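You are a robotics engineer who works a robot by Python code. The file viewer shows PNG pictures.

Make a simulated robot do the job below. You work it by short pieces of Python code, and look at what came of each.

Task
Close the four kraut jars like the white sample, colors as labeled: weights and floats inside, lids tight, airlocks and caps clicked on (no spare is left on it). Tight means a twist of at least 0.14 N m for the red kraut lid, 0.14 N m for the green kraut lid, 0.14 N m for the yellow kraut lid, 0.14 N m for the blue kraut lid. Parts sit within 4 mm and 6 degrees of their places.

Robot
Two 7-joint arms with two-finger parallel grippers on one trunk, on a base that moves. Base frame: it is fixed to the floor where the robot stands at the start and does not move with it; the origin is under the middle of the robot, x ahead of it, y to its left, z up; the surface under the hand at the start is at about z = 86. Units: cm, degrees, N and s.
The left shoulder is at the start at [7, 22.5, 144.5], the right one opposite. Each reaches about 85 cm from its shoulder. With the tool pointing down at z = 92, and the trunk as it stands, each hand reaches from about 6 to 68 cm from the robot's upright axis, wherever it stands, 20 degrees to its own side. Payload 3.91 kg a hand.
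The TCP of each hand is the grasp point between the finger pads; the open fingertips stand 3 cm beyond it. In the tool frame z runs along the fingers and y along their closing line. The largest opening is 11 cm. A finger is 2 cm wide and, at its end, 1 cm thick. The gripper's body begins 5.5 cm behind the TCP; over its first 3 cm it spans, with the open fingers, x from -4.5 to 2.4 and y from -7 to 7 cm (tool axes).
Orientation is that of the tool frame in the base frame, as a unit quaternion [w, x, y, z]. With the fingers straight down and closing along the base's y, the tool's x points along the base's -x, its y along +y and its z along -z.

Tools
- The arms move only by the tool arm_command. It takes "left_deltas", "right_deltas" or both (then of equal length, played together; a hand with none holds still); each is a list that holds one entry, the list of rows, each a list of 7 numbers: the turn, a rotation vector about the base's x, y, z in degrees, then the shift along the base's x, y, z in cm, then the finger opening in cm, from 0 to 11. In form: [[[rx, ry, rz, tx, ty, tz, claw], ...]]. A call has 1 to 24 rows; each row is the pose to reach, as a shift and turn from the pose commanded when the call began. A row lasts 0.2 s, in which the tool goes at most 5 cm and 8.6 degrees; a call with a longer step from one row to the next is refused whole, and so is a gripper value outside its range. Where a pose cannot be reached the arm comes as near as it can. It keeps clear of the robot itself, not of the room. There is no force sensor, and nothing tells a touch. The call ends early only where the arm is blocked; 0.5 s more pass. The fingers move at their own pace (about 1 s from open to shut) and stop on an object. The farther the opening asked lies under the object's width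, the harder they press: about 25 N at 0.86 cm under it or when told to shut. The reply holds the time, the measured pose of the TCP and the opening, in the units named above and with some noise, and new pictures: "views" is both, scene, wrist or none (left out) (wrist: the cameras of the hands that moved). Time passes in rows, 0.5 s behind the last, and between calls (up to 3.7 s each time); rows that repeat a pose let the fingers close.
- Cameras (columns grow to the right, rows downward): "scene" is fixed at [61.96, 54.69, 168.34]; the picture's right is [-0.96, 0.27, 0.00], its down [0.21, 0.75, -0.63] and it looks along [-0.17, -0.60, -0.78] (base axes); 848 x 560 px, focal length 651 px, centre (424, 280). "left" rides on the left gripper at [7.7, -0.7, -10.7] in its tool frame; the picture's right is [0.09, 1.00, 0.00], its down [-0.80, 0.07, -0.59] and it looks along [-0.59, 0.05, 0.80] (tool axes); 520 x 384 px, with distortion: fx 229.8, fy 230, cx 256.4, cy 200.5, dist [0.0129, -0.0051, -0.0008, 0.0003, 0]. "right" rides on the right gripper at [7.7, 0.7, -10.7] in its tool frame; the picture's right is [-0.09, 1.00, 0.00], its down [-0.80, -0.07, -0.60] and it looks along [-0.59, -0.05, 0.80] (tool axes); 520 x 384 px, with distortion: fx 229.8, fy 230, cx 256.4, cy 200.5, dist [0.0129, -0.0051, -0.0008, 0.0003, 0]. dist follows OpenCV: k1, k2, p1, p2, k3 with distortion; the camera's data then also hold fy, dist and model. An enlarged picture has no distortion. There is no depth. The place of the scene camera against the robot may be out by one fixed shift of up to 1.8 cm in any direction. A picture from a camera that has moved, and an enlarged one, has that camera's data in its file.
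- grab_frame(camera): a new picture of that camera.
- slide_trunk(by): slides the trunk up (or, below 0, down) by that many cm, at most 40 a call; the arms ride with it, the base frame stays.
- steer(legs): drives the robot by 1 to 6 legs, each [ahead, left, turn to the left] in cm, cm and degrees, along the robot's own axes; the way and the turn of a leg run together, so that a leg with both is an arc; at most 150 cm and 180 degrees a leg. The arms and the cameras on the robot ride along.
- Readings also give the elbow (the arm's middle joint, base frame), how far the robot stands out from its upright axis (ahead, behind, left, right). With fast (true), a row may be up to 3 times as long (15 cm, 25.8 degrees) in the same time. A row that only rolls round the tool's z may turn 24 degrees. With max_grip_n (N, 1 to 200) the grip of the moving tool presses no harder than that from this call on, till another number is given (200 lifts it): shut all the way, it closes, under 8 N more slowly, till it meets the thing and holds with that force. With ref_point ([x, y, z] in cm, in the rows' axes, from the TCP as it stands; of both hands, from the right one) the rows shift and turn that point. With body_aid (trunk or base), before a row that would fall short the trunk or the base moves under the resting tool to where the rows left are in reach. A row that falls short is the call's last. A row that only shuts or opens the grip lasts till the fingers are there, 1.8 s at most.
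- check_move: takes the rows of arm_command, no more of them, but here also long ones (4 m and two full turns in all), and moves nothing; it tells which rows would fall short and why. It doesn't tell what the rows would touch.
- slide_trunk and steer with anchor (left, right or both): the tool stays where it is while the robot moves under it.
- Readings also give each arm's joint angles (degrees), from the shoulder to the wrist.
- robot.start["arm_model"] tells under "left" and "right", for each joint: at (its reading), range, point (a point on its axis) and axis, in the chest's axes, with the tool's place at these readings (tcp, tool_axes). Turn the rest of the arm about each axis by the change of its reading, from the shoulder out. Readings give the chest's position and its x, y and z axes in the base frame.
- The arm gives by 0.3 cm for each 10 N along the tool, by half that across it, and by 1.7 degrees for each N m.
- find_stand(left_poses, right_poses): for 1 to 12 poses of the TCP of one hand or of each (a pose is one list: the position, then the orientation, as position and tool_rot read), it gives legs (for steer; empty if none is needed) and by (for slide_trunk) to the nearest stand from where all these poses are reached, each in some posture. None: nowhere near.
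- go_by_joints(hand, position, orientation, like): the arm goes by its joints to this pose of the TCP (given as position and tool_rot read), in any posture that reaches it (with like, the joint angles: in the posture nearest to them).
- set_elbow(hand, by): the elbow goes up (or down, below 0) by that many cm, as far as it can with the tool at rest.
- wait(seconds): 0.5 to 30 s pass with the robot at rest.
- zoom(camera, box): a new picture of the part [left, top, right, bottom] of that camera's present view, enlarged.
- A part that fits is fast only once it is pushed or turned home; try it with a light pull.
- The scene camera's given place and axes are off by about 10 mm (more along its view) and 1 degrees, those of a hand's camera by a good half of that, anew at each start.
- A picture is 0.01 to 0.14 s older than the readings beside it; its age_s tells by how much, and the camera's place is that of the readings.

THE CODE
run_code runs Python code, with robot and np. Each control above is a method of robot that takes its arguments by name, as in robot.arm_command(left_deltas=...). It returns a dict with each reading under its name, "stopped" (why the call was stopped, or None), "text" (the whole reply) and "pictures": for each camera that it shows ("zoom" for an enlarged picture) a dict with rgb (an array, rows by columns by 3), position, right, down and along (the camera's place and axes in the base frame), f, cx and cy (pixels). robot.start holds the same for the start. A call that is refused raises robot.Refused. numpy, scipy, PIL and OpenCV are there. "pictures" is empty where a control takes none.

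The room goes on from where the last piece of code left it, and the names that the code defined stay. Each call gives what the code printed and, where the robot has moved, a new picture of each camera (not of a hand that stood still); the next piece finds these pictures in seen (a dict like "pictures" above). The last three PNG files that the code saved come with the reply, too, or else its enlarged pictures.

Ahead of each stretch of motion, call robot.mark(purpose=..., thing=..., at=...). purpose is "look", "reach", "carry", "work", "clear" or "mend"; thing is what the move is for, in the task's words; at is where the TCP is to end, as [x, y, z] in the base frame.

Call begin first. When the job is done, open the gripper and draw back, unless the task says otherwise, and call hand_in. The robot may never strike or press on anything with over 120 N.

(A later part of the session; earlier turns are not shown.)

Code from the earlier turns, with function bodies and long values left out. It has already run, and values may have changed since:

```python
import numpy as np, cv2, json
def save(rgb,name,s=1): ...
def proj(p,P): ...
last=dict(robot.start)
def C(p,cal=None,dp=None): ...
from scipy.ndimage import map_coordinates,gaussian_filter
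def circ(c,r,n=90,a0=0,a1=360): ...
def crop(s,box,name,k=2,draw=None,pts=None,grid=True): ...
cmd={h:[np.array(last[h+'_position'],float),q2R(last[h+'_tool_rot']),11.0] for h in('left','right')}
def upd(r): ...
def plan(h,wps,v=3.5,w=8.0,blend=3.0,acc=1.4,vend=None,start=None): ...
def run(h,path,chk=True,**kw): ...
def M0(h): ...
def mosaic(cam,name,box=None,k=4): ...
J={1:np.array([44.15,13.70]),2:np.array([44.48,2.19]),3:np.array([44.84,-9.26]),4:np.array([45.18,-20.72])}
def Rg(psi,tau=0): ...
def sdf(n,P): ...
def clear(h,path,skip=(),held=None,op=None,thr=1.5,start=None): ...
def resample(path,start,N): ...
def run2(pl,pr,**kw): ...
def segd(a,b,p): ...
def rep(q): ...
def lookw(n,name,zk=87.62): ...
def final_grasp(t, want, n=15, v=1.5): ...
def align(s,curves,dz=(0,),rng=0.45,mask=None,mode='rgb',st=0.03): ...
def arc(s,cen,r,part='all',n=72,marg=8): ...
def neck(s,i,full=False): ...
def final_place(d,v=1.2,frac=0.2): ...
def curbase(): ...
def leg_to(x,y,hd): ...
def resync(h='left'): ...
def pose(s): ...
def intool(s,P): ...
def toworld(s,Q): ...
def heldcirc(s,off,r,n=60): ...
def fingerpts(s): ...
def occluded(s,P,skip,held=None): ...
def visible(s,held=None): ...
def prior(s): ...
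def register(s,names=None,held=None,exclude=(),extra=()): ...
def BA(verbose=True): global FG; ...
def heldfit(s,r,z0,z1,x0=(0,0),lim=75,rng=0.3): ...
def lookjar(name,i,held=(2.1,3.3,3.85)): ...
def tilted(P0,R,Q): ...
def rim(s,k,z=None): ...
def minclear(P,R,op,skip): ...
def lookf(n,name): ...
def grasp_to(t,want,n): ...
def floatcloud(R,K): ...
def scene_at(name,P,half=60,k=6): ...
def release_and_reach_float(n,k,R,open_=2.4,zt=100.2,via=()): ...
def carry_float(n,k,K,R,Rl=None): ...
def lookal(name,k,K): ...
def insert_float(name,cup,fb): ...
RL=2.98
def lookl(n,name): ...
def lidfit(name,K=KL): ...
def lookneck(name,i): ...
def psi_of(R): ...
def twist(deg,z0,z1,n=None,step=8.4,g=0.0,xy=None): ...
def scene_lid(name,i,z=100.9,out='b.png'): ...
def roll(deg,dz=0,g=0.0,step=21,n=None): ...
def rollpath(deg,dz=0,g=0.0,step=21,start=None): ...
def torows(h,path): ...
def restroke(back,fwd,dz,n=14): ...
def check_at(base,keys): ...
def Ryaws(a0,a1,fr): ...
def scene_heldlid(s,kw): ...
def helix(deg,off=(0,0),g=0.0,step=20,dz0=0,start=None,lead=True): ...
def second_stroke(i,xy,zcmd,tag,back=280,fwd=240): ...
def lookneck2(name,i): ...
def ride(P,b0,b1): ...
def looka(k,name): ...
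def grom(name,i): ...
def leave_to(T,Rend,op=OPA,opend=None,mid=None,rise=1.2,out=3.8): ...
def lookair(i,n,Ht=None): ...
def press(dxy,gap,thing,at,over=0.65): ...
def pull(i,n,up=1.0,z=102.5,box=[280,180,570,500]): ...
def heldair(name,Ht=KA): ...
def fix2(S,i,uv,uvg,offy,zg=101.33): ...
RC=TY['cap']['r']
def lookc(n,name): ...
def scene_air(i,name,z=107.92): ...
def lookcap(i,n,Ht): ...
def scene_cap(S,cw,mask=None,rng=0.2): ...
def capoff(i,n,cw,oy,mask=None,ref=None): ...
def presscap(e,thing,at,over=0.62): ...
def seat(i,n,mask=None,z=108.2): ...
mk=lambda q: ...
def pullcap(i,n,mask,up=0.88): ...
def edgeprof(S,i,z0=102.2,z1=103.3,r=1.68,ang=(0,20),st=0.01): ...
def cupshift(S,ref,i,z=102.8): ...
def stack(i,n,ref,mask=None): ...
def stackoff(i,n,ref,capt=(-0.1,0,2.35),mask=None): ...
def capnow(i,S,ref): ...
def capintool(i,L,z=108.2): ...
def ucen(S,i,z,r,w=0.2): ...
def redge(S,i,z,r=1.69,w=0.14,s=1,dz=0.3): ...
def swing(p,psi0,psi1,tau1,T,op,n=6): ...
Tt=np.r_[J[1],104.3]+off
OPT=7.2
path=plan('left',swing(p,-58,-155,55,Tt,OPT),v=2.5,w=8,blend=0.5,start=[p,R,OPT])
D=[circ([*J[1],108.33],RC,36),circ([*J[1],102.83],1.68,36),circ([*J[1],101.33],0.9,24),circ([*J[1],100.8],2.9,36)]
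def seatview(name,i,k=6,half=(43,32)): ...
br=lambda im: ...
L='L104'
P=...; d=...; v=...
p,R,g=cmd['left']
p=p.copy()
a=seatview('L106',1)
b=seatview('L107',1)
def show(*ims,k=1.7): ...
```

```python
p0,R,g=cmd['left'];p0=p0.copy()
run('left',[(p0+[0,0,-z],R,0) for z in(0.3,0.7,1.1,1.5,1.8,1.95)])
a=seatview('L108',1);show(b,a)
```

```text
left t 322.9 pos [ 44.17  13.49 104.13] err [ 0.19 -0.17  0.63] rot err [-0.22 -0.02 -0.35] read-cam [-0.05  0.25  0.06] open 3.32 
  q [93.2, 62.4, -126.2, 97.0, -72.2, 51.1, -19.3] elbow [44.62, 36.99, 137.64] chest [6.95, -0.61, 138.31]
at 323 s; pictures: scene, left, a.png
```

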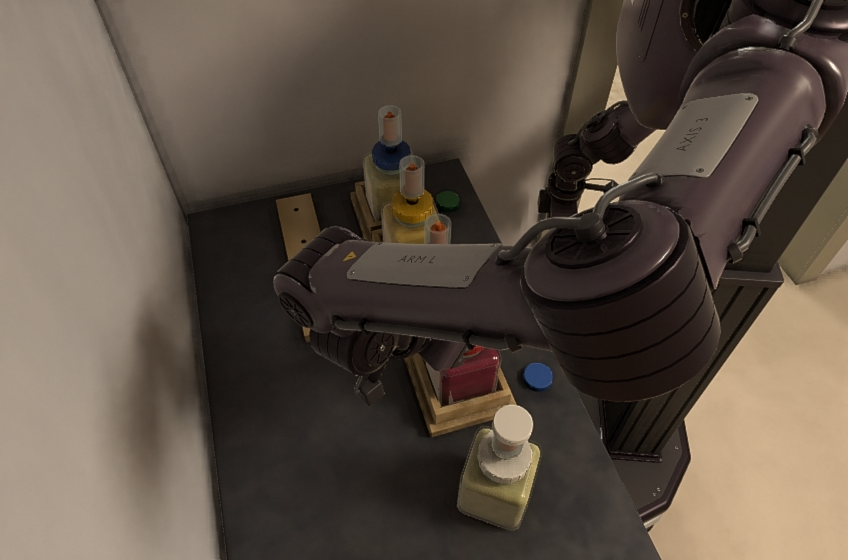

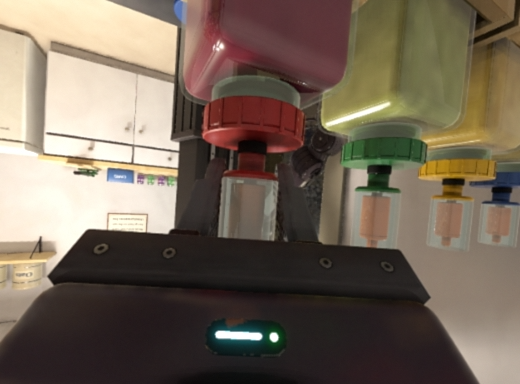

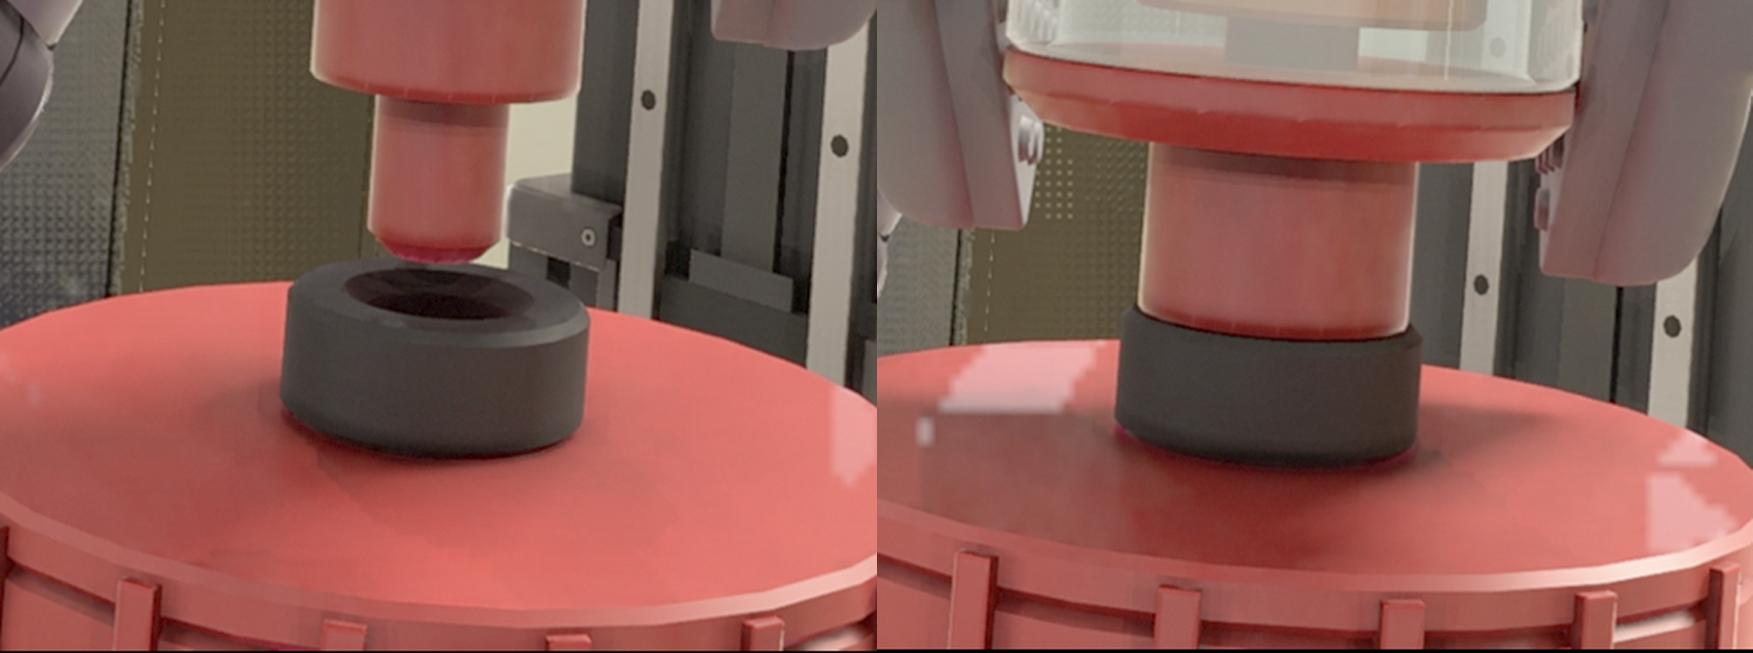

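```python
p,R,g=cmd['left'];p=p.copy()
robot.mark(purpose="work",thing="red airlock",at=[44.16,13.74,104.3])
run('left',[(p+[0,0,u],R,0) for u in(0.35,0.68,0.85)])
b=seatview('L109',1);show(a,b)
```

```text
left t 323.8 pos [ 44.16  13.49 104.15] err [ 0.17 -0.16 -0.2 ] rot err [-0.2  -0.05 -0.37] read-cam [-0.05  0.25  0.06] open 3.32 
  q [93.4, 62.9, -126.0, 97.7, -72.4, 50.8, -19.0] elbow [44.24, 37.36, 138.05] chest [7.05, -0.65, 138.31]
at 324 s; pictures: scene, a.png
```

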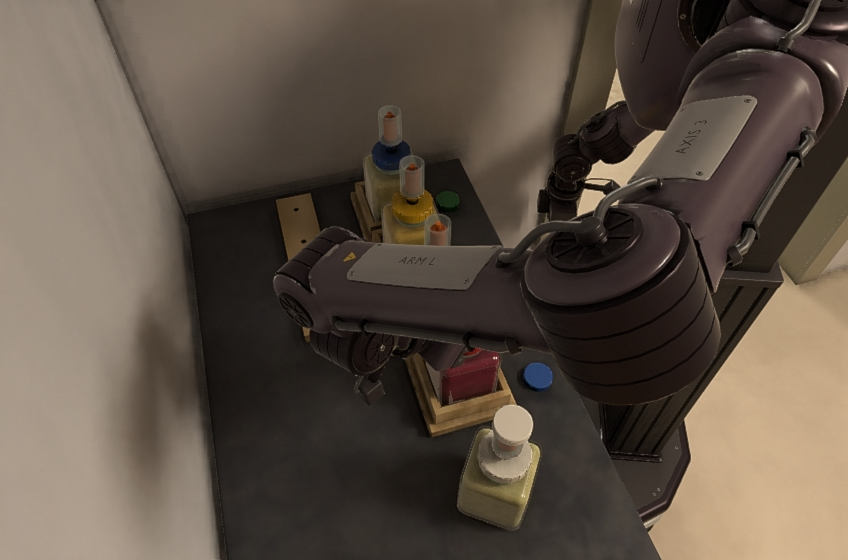

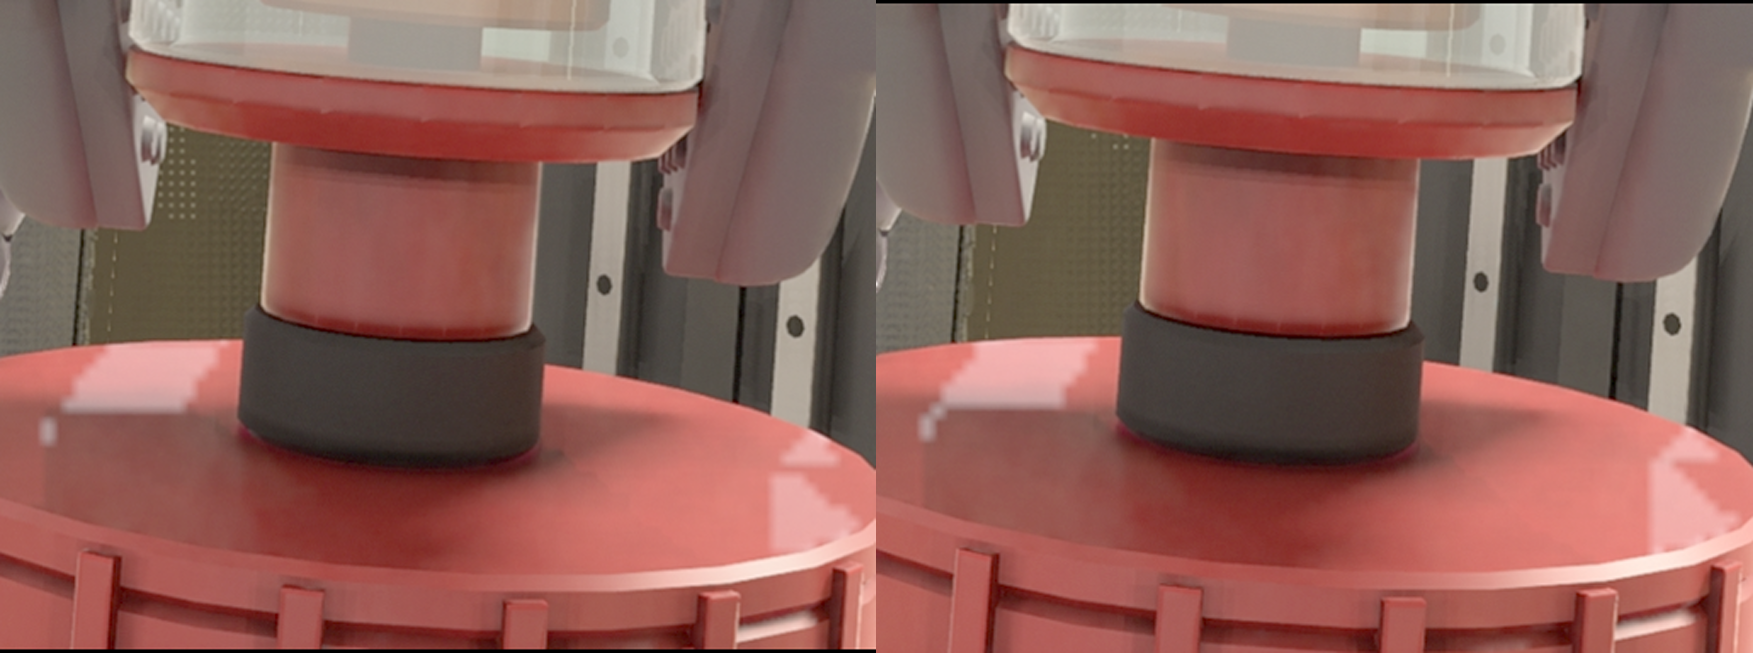

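```python
p,R,g=cmd['left'];p=p.copy();pn=p-[0,0,0.24]
run('left',[(pn,R,0),(pn,R,4.4)],chk=False)
a=seatview('L110',1)
run('left',[(pn,R,0)],chk=False,max_grip_n=10)
b=seatview('L111',1)
run('left',[(pn+[0,0,0.22],R,0)],chk=False)
c_=seatview('L112',1);show(a,b,c_,k=1.2)
```

```text
left t 324.7 pos [ 44.14  13.65 104.11] err [ 0.15 -0.01  0.  ] rot err [-0.16  0.09 -0.4 ] read-cam [-0.09 -0.07  0.22] open 4.42 
  q [93.1, 62.7, -125.9, 97.5, -72.3, 50.8, -19.0] elbow [44.71, 37.1, 137.73] chest [7.0, -0.67, 138.36]
left t 326.4 pos [ 44.19  13.58 104.36] err [ 0.2  -0.07  0.25] rot err [-0.13  0.01 -0.32] read-cam [-0.13  0.09 -0.12] open 3.37 
  q [93.2, 62.8, -125.8, 97.6, -72.3, 50.8, -19.0] elbow [44.13, 37.36, 138.08] chest [6.96, -0.56, 138.35]
left t 326.8 pos [ 44.19  13.58 104.37] err [ 0.2  -0.07  0.04] rot err [-0.15 -0.06 -0.33] read-cam [-0.14  0.09 -0.13] open 3.37 
  q [93.3, 63.1, -125.7, 97.9, -72.3, 50.5, -18.9] elbow [44.27, 37.27, 137.73] chest [7.07, -0.57, 138.23]
at 327 s; pictures: scene, a.png
```

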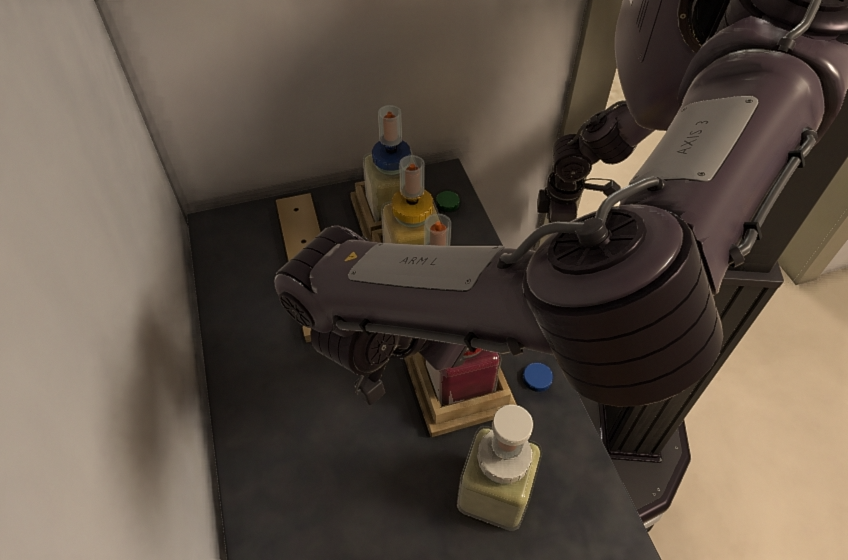

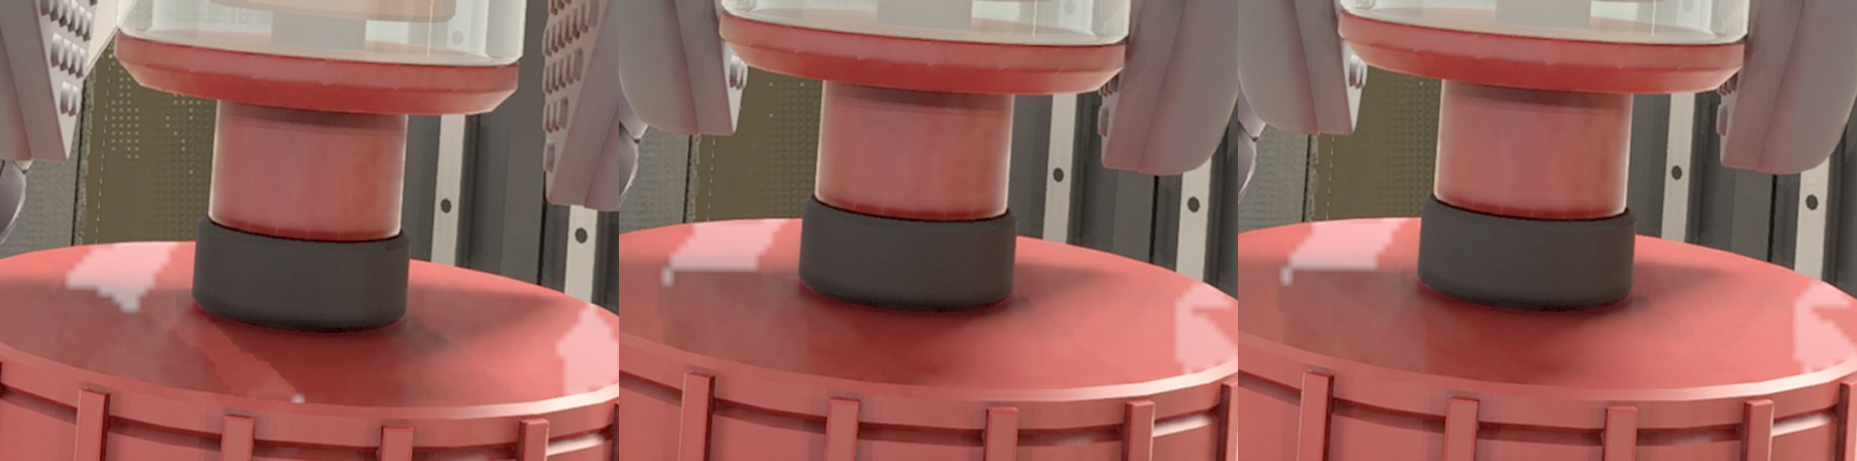

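```python
BOX=[208,108,294,172]
def gromv(name):
    mosaic('left',name,BOX,6);im=C(name)['rgb'];return im
def track(im0,im1,box):
    x0,y0,x1,y1=box;T=im0[y0:y1,x0:x1];r=cv2.matchTemplate(im1,T,cv2.TM_CCOEFF_NORMED);_,v,_,(u,w)=cv2.minMaxLoc(r);return u-x0,w-y0,round(v,2)
i0=gromv('L113');save(cv2.resize(br(i0),None,fx=1.5,fy=1.5),'a.png');print(i0.shape)
```

```text
(384, 516, 3)
at 327 s; pictures: a.png
```

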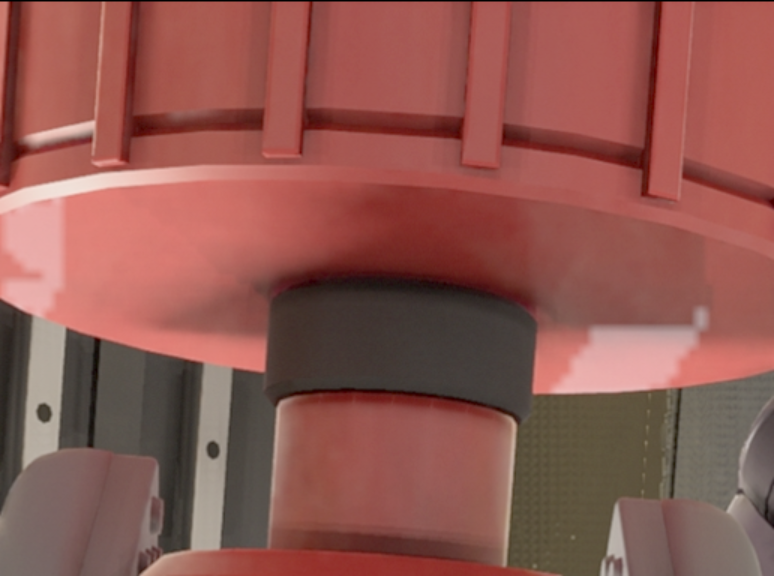

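```python
p,R,g=cmd['left'];p=p.copy();TB=[195,236,340,300]
robot.mark(purpose="work",thing="red cap",at=[44.16,13.74,105.4])
def rise(zs,**kw):
    r=robot.arm_command(left_deltas=[torows('left',[(p+[0,0,z],R,0) for z in zs])],**kw);upd(r);cmd['left']=[p+[0,0,zs[-1]],R,0.0]
    im=gromv('L114');t=track(i0,im,TB);print('asked',round(zs[-1],2),'seen',t,'open',last['left_opening'],'z',last['left_position'][2]);return im,-t[1]/103.
im,s=rise([0.0,0.25,0.5],max_grip_n=3);base=s-0.5;z=0.5
while z<1.45:
    z+=0.14;im,s=rise([z])
    if (z+base)-s>0.15: break
print('lag',z+base-s,'base',base);show(i0,im,k=1.5)
```

```text
asked 0.5 seen (176, -120, 0.82) open 3.39 z 104.96
asked 0.64 seen (176, -122, 0.82) open 3.39 z 104.98
asked 0.78 seen (176, -146, 0.82) open 3.39 z 105.25
asked 0.92 seen (176, -159, 0.8) open 3.39 z 105.39
asked 1.06 seen (176, -168, 0.79) open 3.39 z 105.53
asked 1.2 seen (176, -178, 0.76) open 3.39 z 105.64
asked 1.34 seen (176, -189, 0.73) open 3.39 z 105.78
lag 0.17009708737864093 base 0.6650485436893203
at 330 s; pictures: scene, left, a.png
```

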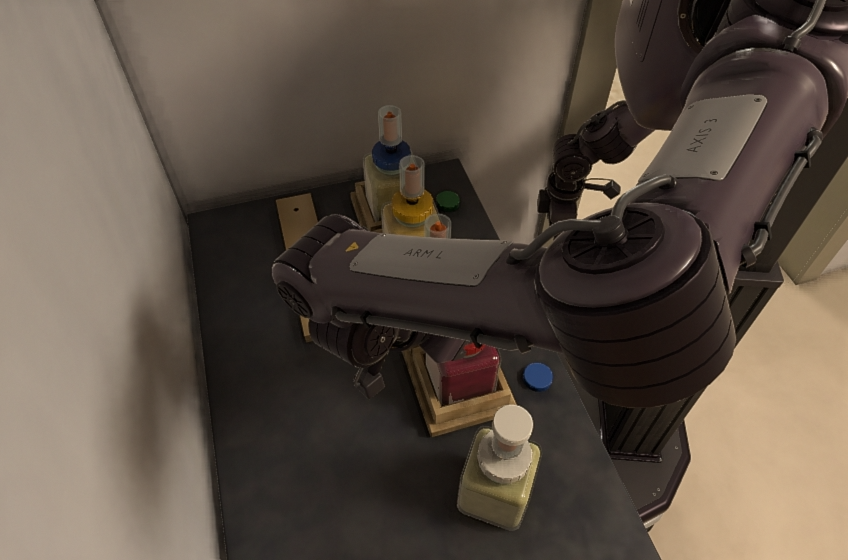

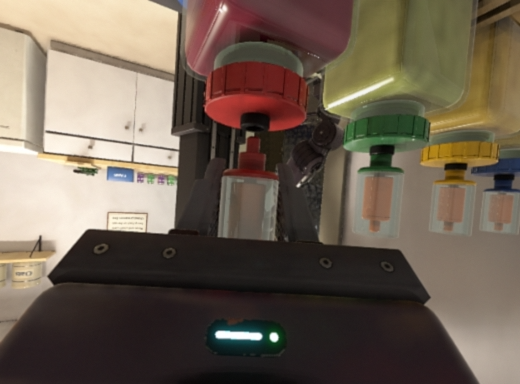

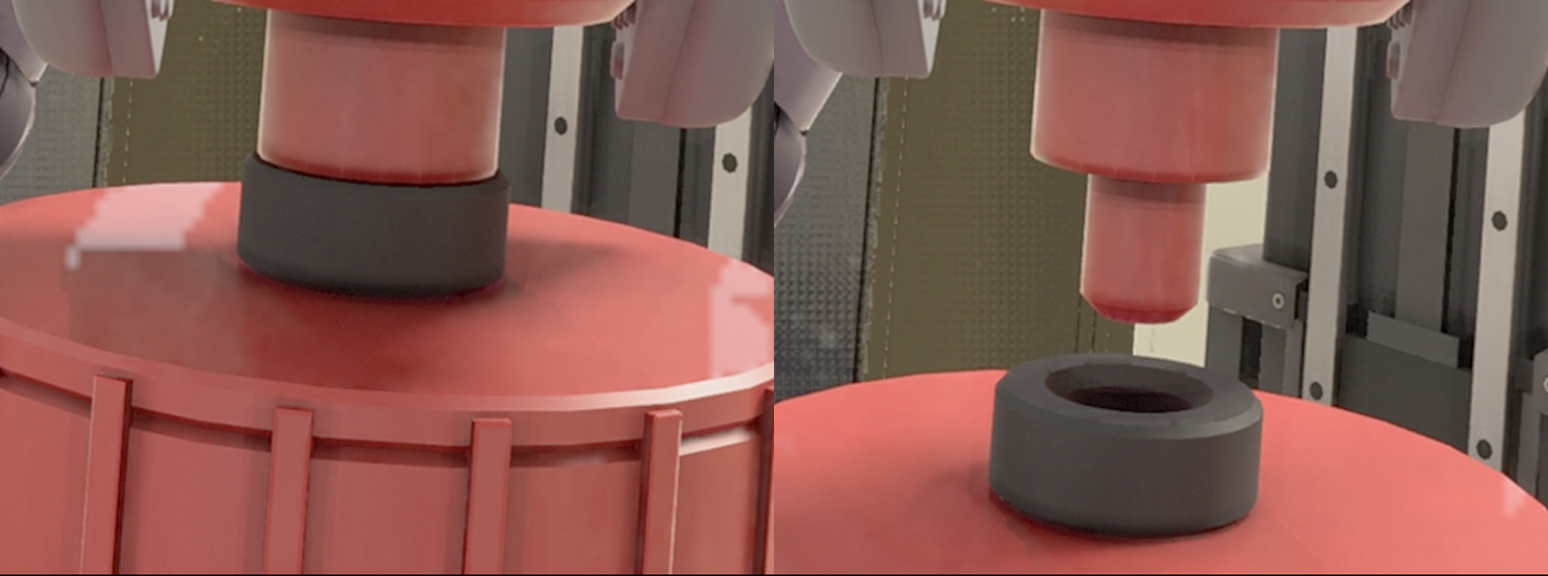

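```python
p0,R,g=cmd['left'];p0=p0.copy();print(p0)
robot.mark(purpose="mend",thing="red airlock",at=[44.16,13.74,104.2])
dy=R.apply([0,0.05,0])
run('left',[(p0+dy+[0,0,-0.1],R,0),(p0+dy+[0,0,-0.3],R,0),(p0+dy+[0,0,-0.42],R,0)],chk=False,max_grip_n=24)
a=gromv('L115');show(a,k=1.6)
```

```text
[ 43.99  13.66 105.67]
left t 331.3 pos [ 44.05  13.57 105.18] err [ 0.04 -0.04 -0.07] rot err [-0.21  0.03 -0.43] read-cam [-0.1   0.17  0.28] open 3.34 
  q [94.4, 63.9, -125.1, 98.8, -74.0, 50.9, -18.9] elbow [44.02, 37.62, 137.92] chest [7.0, -0.65, 138.35]
at 331 s; pictures: scene, left, a.png
```

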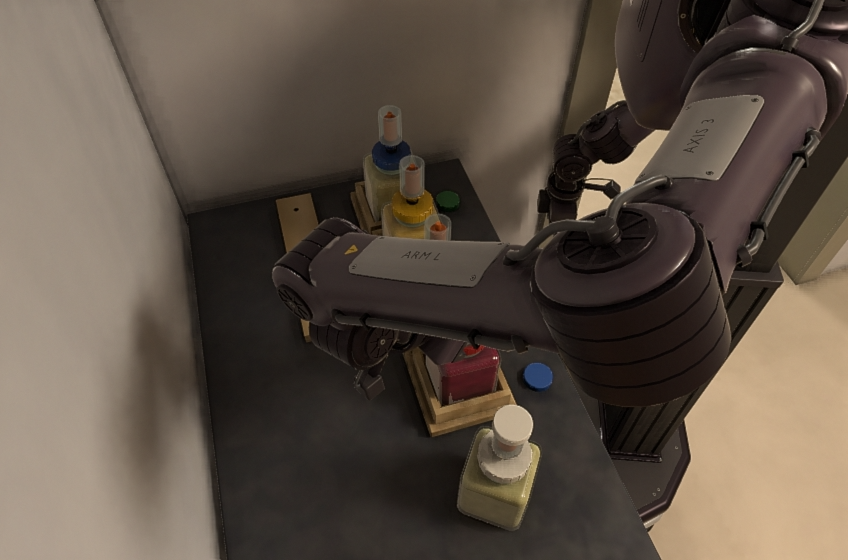

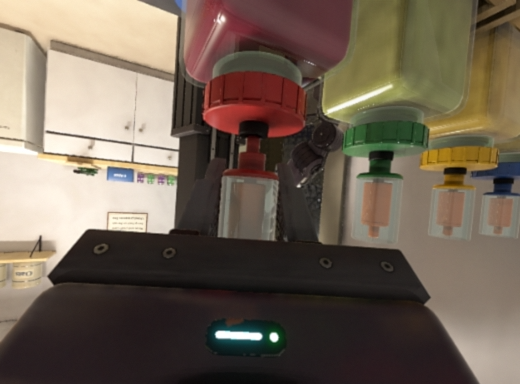

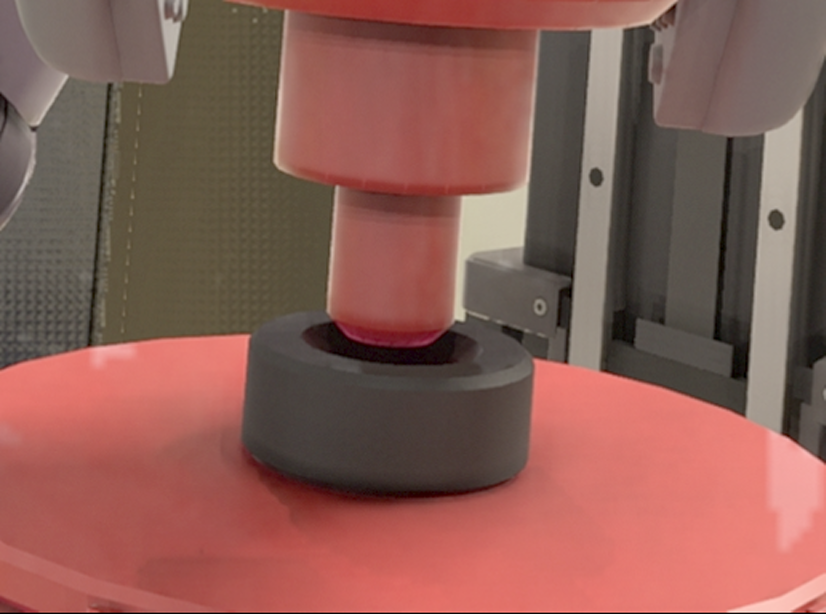

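```python
p0,R,g=cmd['left'];p0=p0.copy()
run('left',[(p0+[0,0,-z],R,0) for z in(0.3,0.7,1.1,1.45,1.7)],chk=False)
a=gromv('L116')
p=cmd['left'][0].copy()
robot.mark(purpose="work",thing="red airlock",at=[44.16,13.74,104.3])
run('left',[(p+[0,0,u],R,0) for u in(0.35,0.65,0.8)],chk=False)
b=gromv('L117');show(a,b,k=1.6);print(cmd['left'][0])
```

```text
left t 332.5 pos [ 44.16  13.59 104.22] err [ 0.16 -0.02  0.67] rot err [-0.13  0.07 -0.35] read-cam [-0.06  0.06  0.02] open 3.34 
  q [92.6, 62.5, -125.3, 97.0, -72.8, 50.9, -19.3] elbow [44.43, 37.2, 137.84] chest [6.88, -0.52, 138.37]
left t 333.3 pos [ 44.17  13.59 104.23] err [ 0.16 -0.02 -0.12] rot err [-0.14  0.04 -0.36] read-cam [-0.08  0.06  0.02] open 3.31 
  q [92.7, 63.0, -125.1, 97.6, -72.9, 50.6, -19.1] elbow [44.19, 37.23, 137.61] chest [7.1, -0.71, 138.29]
[ 44.01  13.61 104.35]
at 333 s; pictures: scene, left, a.png
```

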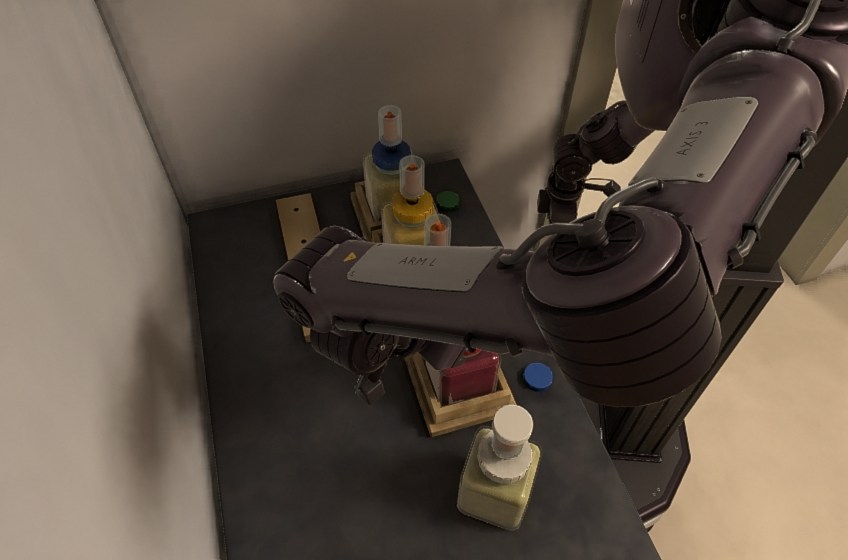

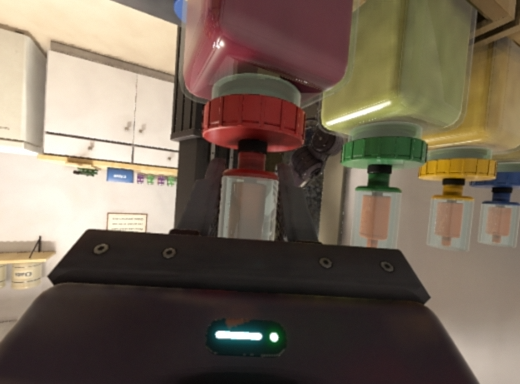

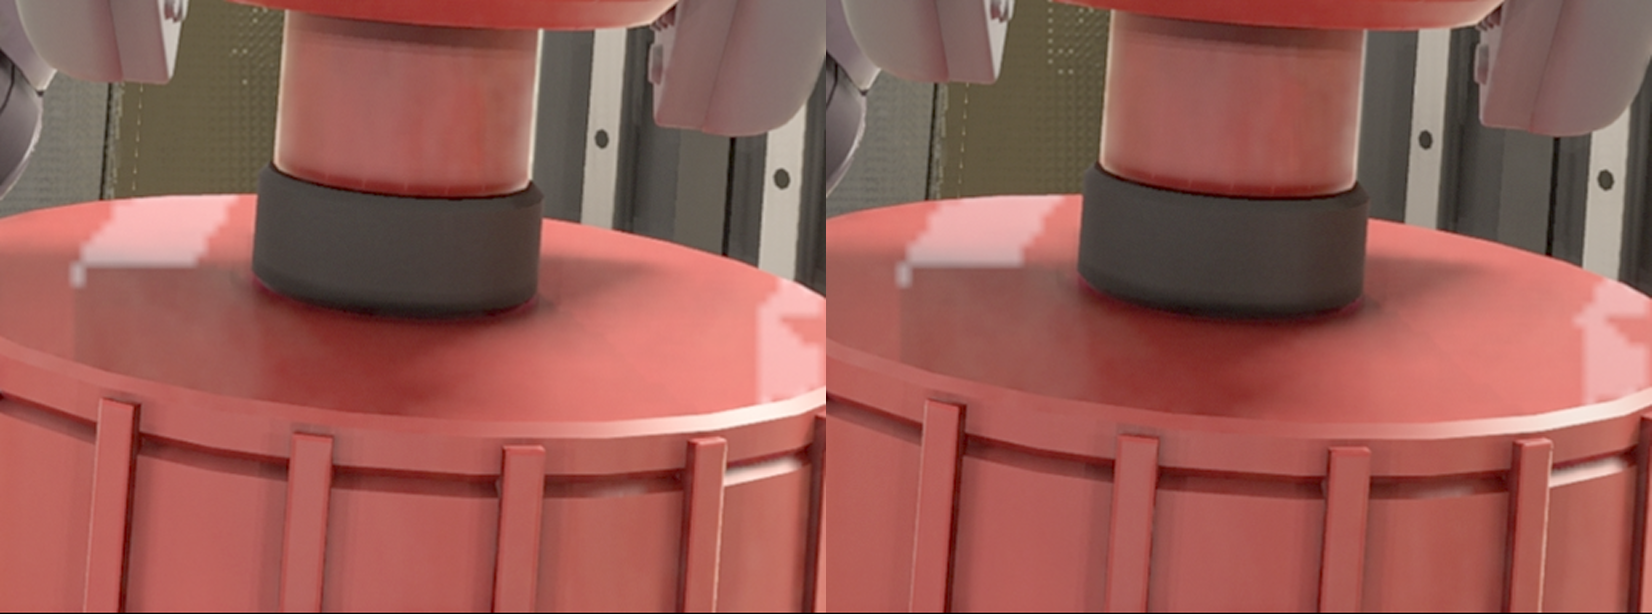

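```python
p,R,g=cmd['left'];p=p.copy();pn=p-[0,0,0.2]
run('left',[(pn,R,0)],chk=False)
run('left',[(pn,R,0),(pn,R,0),(pn,R,0)],chk=False,max_grip_n=3)
a=gromv('L118')
run('left',[(pn+[0,0,0.15],R,0),(pn+[0,0,0.3],R,0)],chk=False)
b=gromv('L119');show(a,b,k=1.6);print(track(a,b,[150,150,370,235]))
```

```text
left t 333.9 pos [ 44.17  13.59 104.23] err [ 0.16 -0.02  0.08] rot err [-0.15  0.06 -0.33] read-cam [-0.08  0.06  0.01] open 3.31 
  q [92.6, 62.9, -125.0, 97.4, -72.8, 50.7, -19.1] elbow [44.19, 37.23, 137.61] chest [7.07, -0.7, 138.34]
left t 334.6 pos [ 44.13  13.68 104.2 ] err [0.12 0.07 0.05] rot err [-0.15 -0.2  -0.32] read-cam [-0.04 -0.04  0.05] open 3.36 
  q [92.6, 63.1, -124.9, 97.7, -72.7, 50.4, -18.9] elbow [43.97, 37.24, 137.43] chest [7.06, -0.7, 138.33]
left t 335.5 pos [ 44.15  13.67 104.28] err [ 0.14  0.06 -0.17] rot err [-0.22 -0.28 -0.35] read-cam [-0.11 -0.03  0.22] open 3.38 
  q [92.9, 63.3, -124.8, 98.0, -72.9, 50.2, -18.8] elbow [44.06, 37.48, 137.66] chest [7.1, -0.7, 138.33]
(1, -15, 0.99)
at 335 s; pictures: scene, a.png
```

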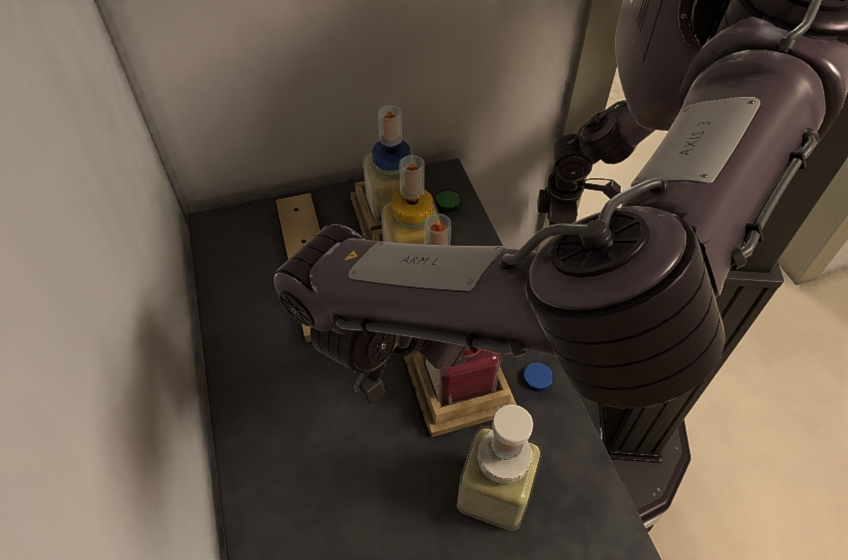

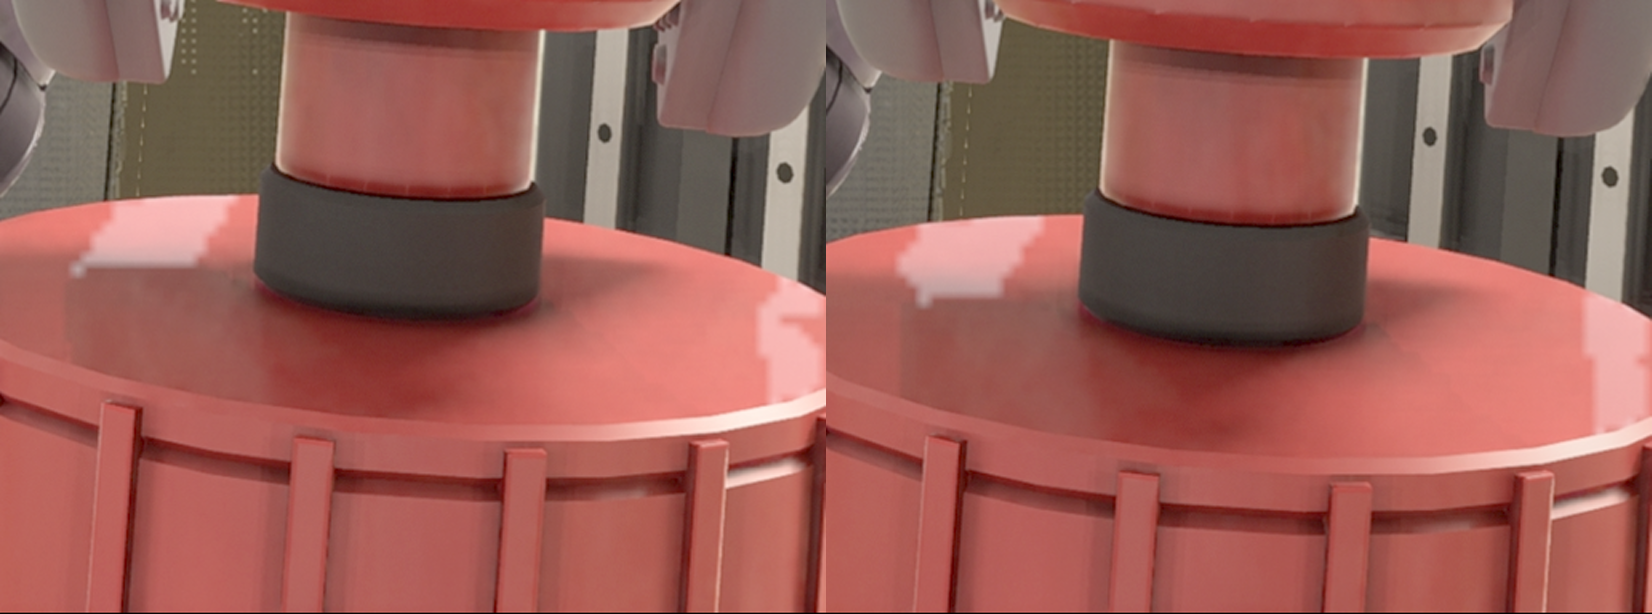

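```python
p,R,g=cmd['left'];p=p.copy()
robot.mark(purpose="work",thing="red cap",at=[44.16,13.74,105.3])
def gfoot(im):
    """row of the grommet's foot, grommet's top and the collar's top in the fixed hand-camera box"""
    F=gaussian_filter(im[:,245:285].astype(float).mean(1),(1,0));r=F[:,0]-0.5*(F[:,1]+F[:,2]);dk=np.where(r<12)[0]
    run_=np.split(dk,np.where(np.diff(dk)>1)[0]+1);k=max(run_,key=len);return int(k[0]),int(k[-1])
print(gfoot(a),gfoot(b))
run('left',[(p,R,3.58)],chk=False,max_grip_n=24)
im=gromv('L120');g0=gfoot(im);print(g0)
def rise(zs):
    r=robot.arm_command(left_deltas=[torows('left',[(p+[0,0,z],R,3.58) for z in zs])]);upd(r);cmd['left']=[p+[0,0,zs[-1]],R,3.58]
    im=gromv('L121');gf=gfoot(im);print('asked',round(zs[-1],2),'seen',round((g0[1]-gf[1])/112,2),gf,'open',last['left_opening'],'z',last['left_position'][2]);return im,(g0[1]-gf[1])/112
z=0.45;im2,s=rise([0.25,z]);base=s-z
while z<1.15:
    z+=0.1;im2,s=rise([z])
    if (z+base)-s>0.1: break
show(im,im2,k=1.6)
```

```text
(186, 258) (169, 242)
left t 336.4 pos [ 44.2   13.58 104.54] err [ 0.19 -0.03  0.09] rot err [-0.23 -0.03 -0.31] read-cam [-0.11  0.04 -0.01] open 4.0 
  q [93.0, 63.3, -124.7, 98.0, -73.1, 50.5, -18.9] elbow [44.06, 37.48, 137.66] chest [7.11, -0.73, 138.33]
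(154, 226)
asked 0.45 seen 0.4 (108, 181) open 3.61 z 105.04
asked 0.55 seen 0.46 (101, 175) open 3.65 z 105.1
asked 0.65 seen 0.62 (83, 156) open 3.59 z 105.25
asked 0.75 seen 0.64 (80, 154) open 3.59 z 105.26
asked 0.85 seen 0.83 (61, 133) open 3.59 z 105.48
asked 0.95 seen 0.86 (57, 130) open 3.59 z 105.5
asked 1.05 seen 0.98 (44, 116) open 3.59 z 105.66
asked 1.15 seen 1.12 (27, 101) open 3.59 z 105.75
at 343 s; pictures: scene, left, a.png
```

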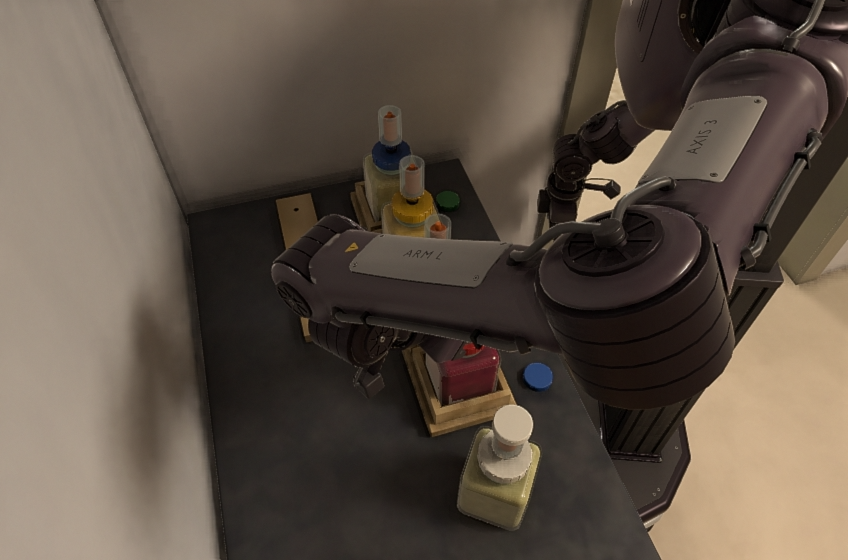

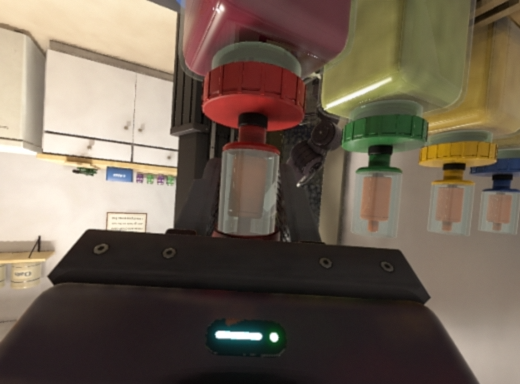

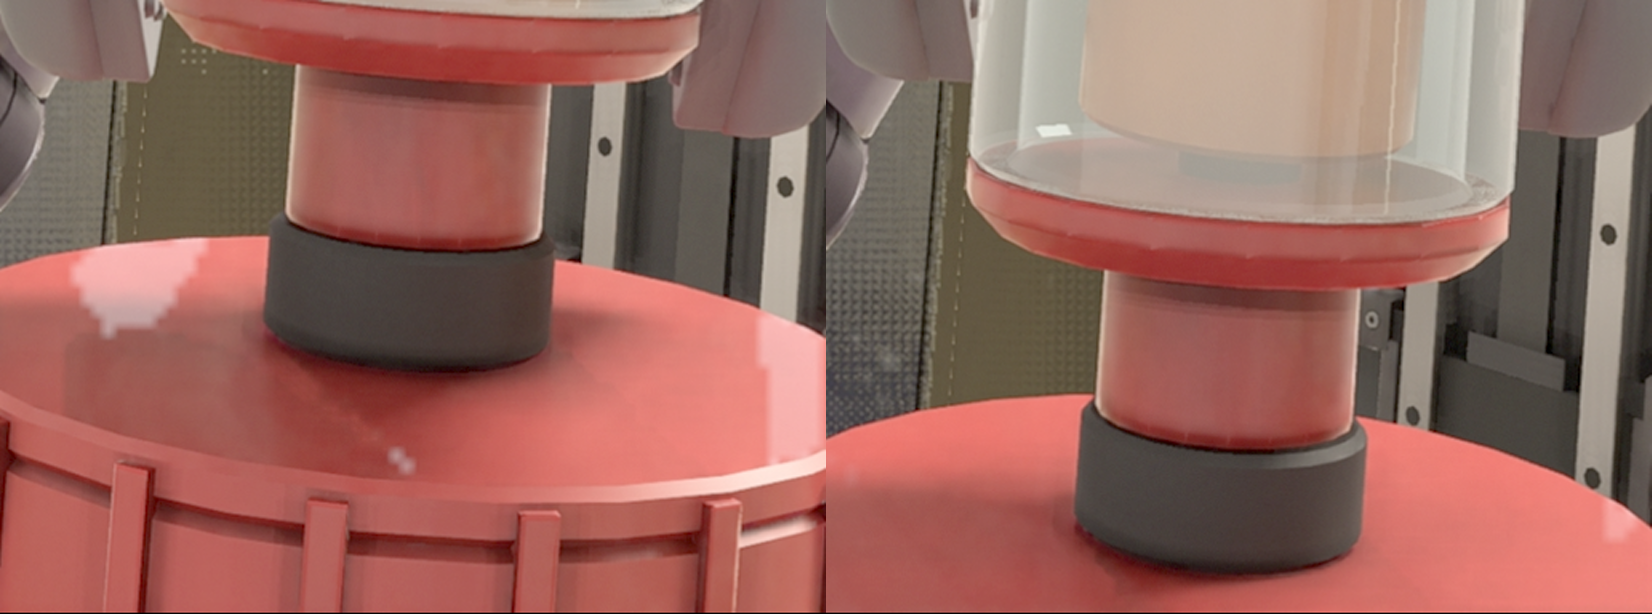

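```python
mosaic('left','L122',[190,120,320,250],5);L='L122'
d,v,P=align(L,[arc(L,[*J[1],100.8],0.9,(0,70)),arc(L,[*J[1],102.93],1.68,(0,70))],dz=(-0.3,-0.15,0,0.15,0.3),rng=0.12);print(d,v)
D=[P,circ(np.r_[J[1],107.16]+d,RC,72),circ(np.r_[J[1],107.9]+d,1.68,72)]
im=crop(L,[0,0,2000,2000],None,1.6,D,grid=False);save(br(im)[::-1,::-1].copy(),'a.png');print(intool(L,np.r_[J[1],107.16]+d))
scene_at('S122',[*J[1],106]);crop('S122',[0,0,848,560],'b.png',1.0,[circ([*J[1],107.16],RC,36)]);
```

```text
[ 0.14 -0.    0.14] 5.89
[-1.23 -0.05 -1.07]
at 343 s; pictures: a.png, b.png
```

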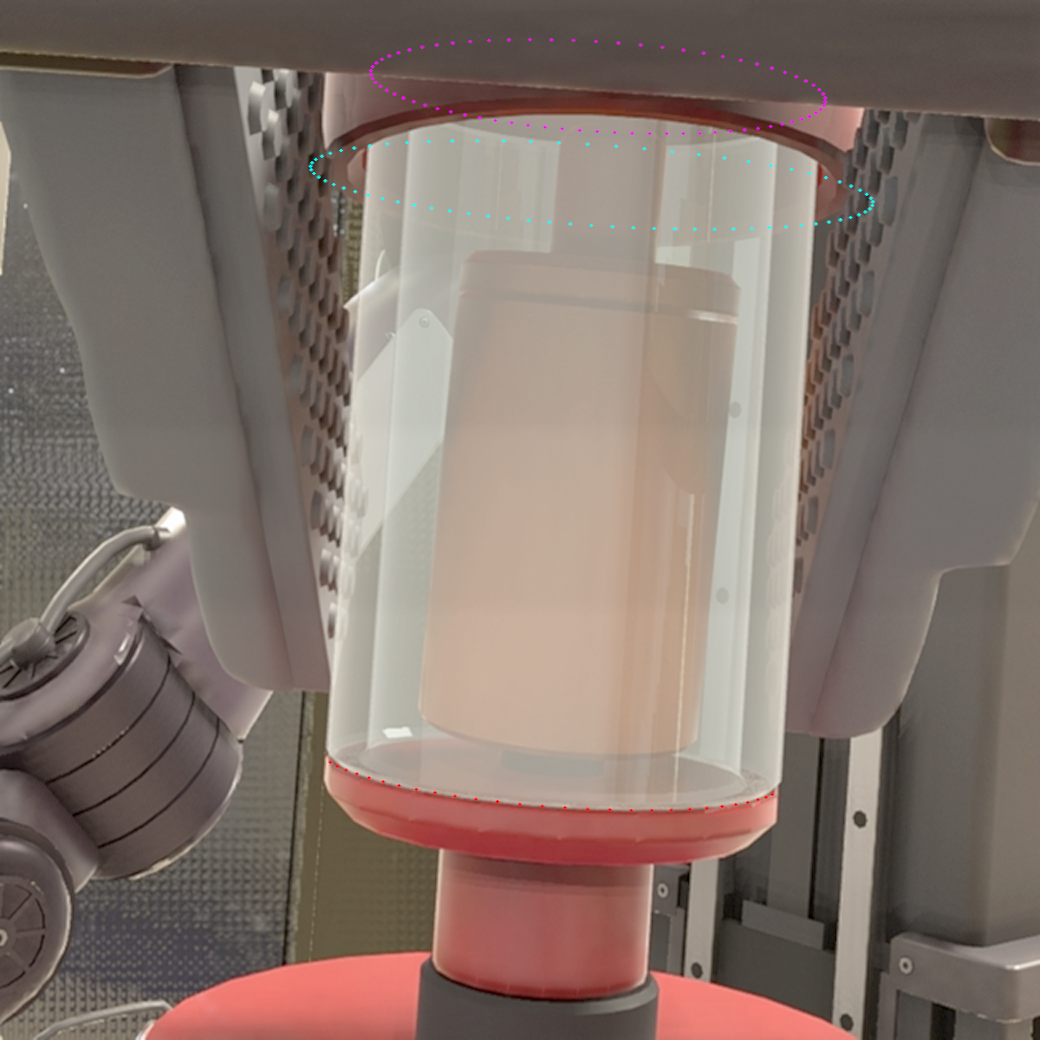

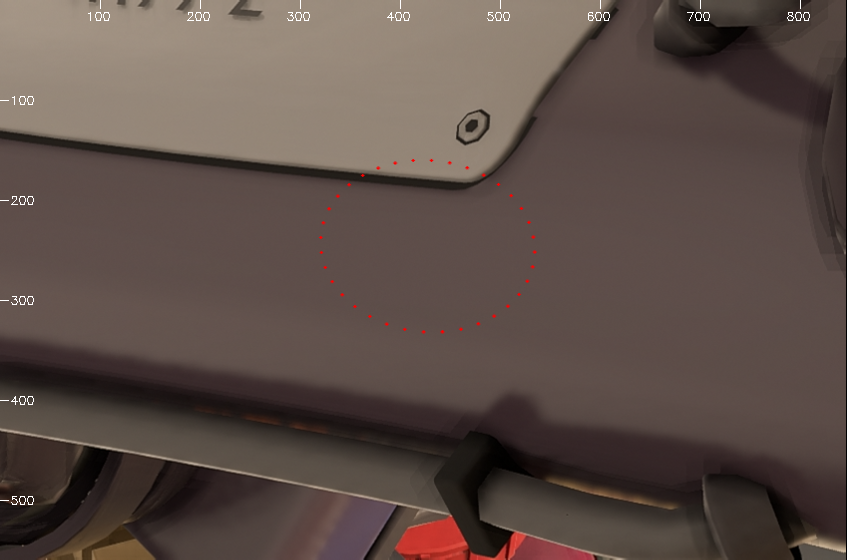

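```python
p,R,g=cmd['left'];p=p.copy()
robot.mark(purpose="mend",thing="red cap",at=[44.16,13.74,110.3])
p1=p-[0,0,0.5]
run('left',[(p1,R,3.58),(p1,R,OPT)],chk=False);assert last['left_opening']>6.8
Tv=np.array([43.98,13.66,110.2])
wp=[]
for k in range(1,7):
    f=k/6;ft=1-(1-f)**1.5;wp.append((p1+(Tv-p1)*np.array([f,f,ft]),Rg(-155+97*f,55*(1-ft)),OPT))
path=plan('left',wp,v=2.5,w=8,blend=0.5);clear('left',path,thr=3,op=OPT)
run('left',path)
capnow(1,'S123','S72');t=capintool(1,'L123',z=108.3);crop('S123',[290,130,560,520],'b.png',2.2,[circ([*J[1],107.15],RC,36)]);
```

```text
left t 343.7 pos [ 44.14  13.69 105.11] err [0.13 0.08 0.01] rot err [-0.16 -0.06 -0.31] read-cam [0.04 0.06 0.22] open 7.2 
  q [93.6, 64.0, -124.3, 98.6, -74.3, 50.6, -19.0] elbow [43.97, 37.54, 137.84] chest [7.1, -0.74, 138.33]
clearance 16 rows {'cap1': (1.33, 'tip', 13), 'air1': (1.72, 'tip', 13), 'neck1': (2.12, 'tip', 0)}
left t 347.2 pos [ 44.11  13.47 110.31] err [ 0.13 -0.19  0.11] rot err [ 0.    0.17 -0.41] read-cam [-0.17  0.2   0.06] open 7.2 
  q [104.8, 75.1, -109.7, 140.6, -83.7, -1.7, 116.3] elbow [39.97, 41.72, 139.97] chest [7.08, -0.76, 138.29]
---  S123 [array([-0.6 ,  0.11]), array([-0.83, -0.33])] cap [ 44.22  13.74 108.37] cmd [ 43.98  13.66 110.2 ]
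register L123 dp [ 0.02 -0.03 -0.09 -0.05  0.17  0.07] prior [-0.02 -0.01 -0.08 -0.09  0.1   0.03] tcp [ 44.06  13.64 110.38] {'bc': 0.5, 'yc': 0.8}
cap top in tool [-0.06  0.08  2.08] 5.53
at 347 s; pictures: scene, left, a.png, b.png
```

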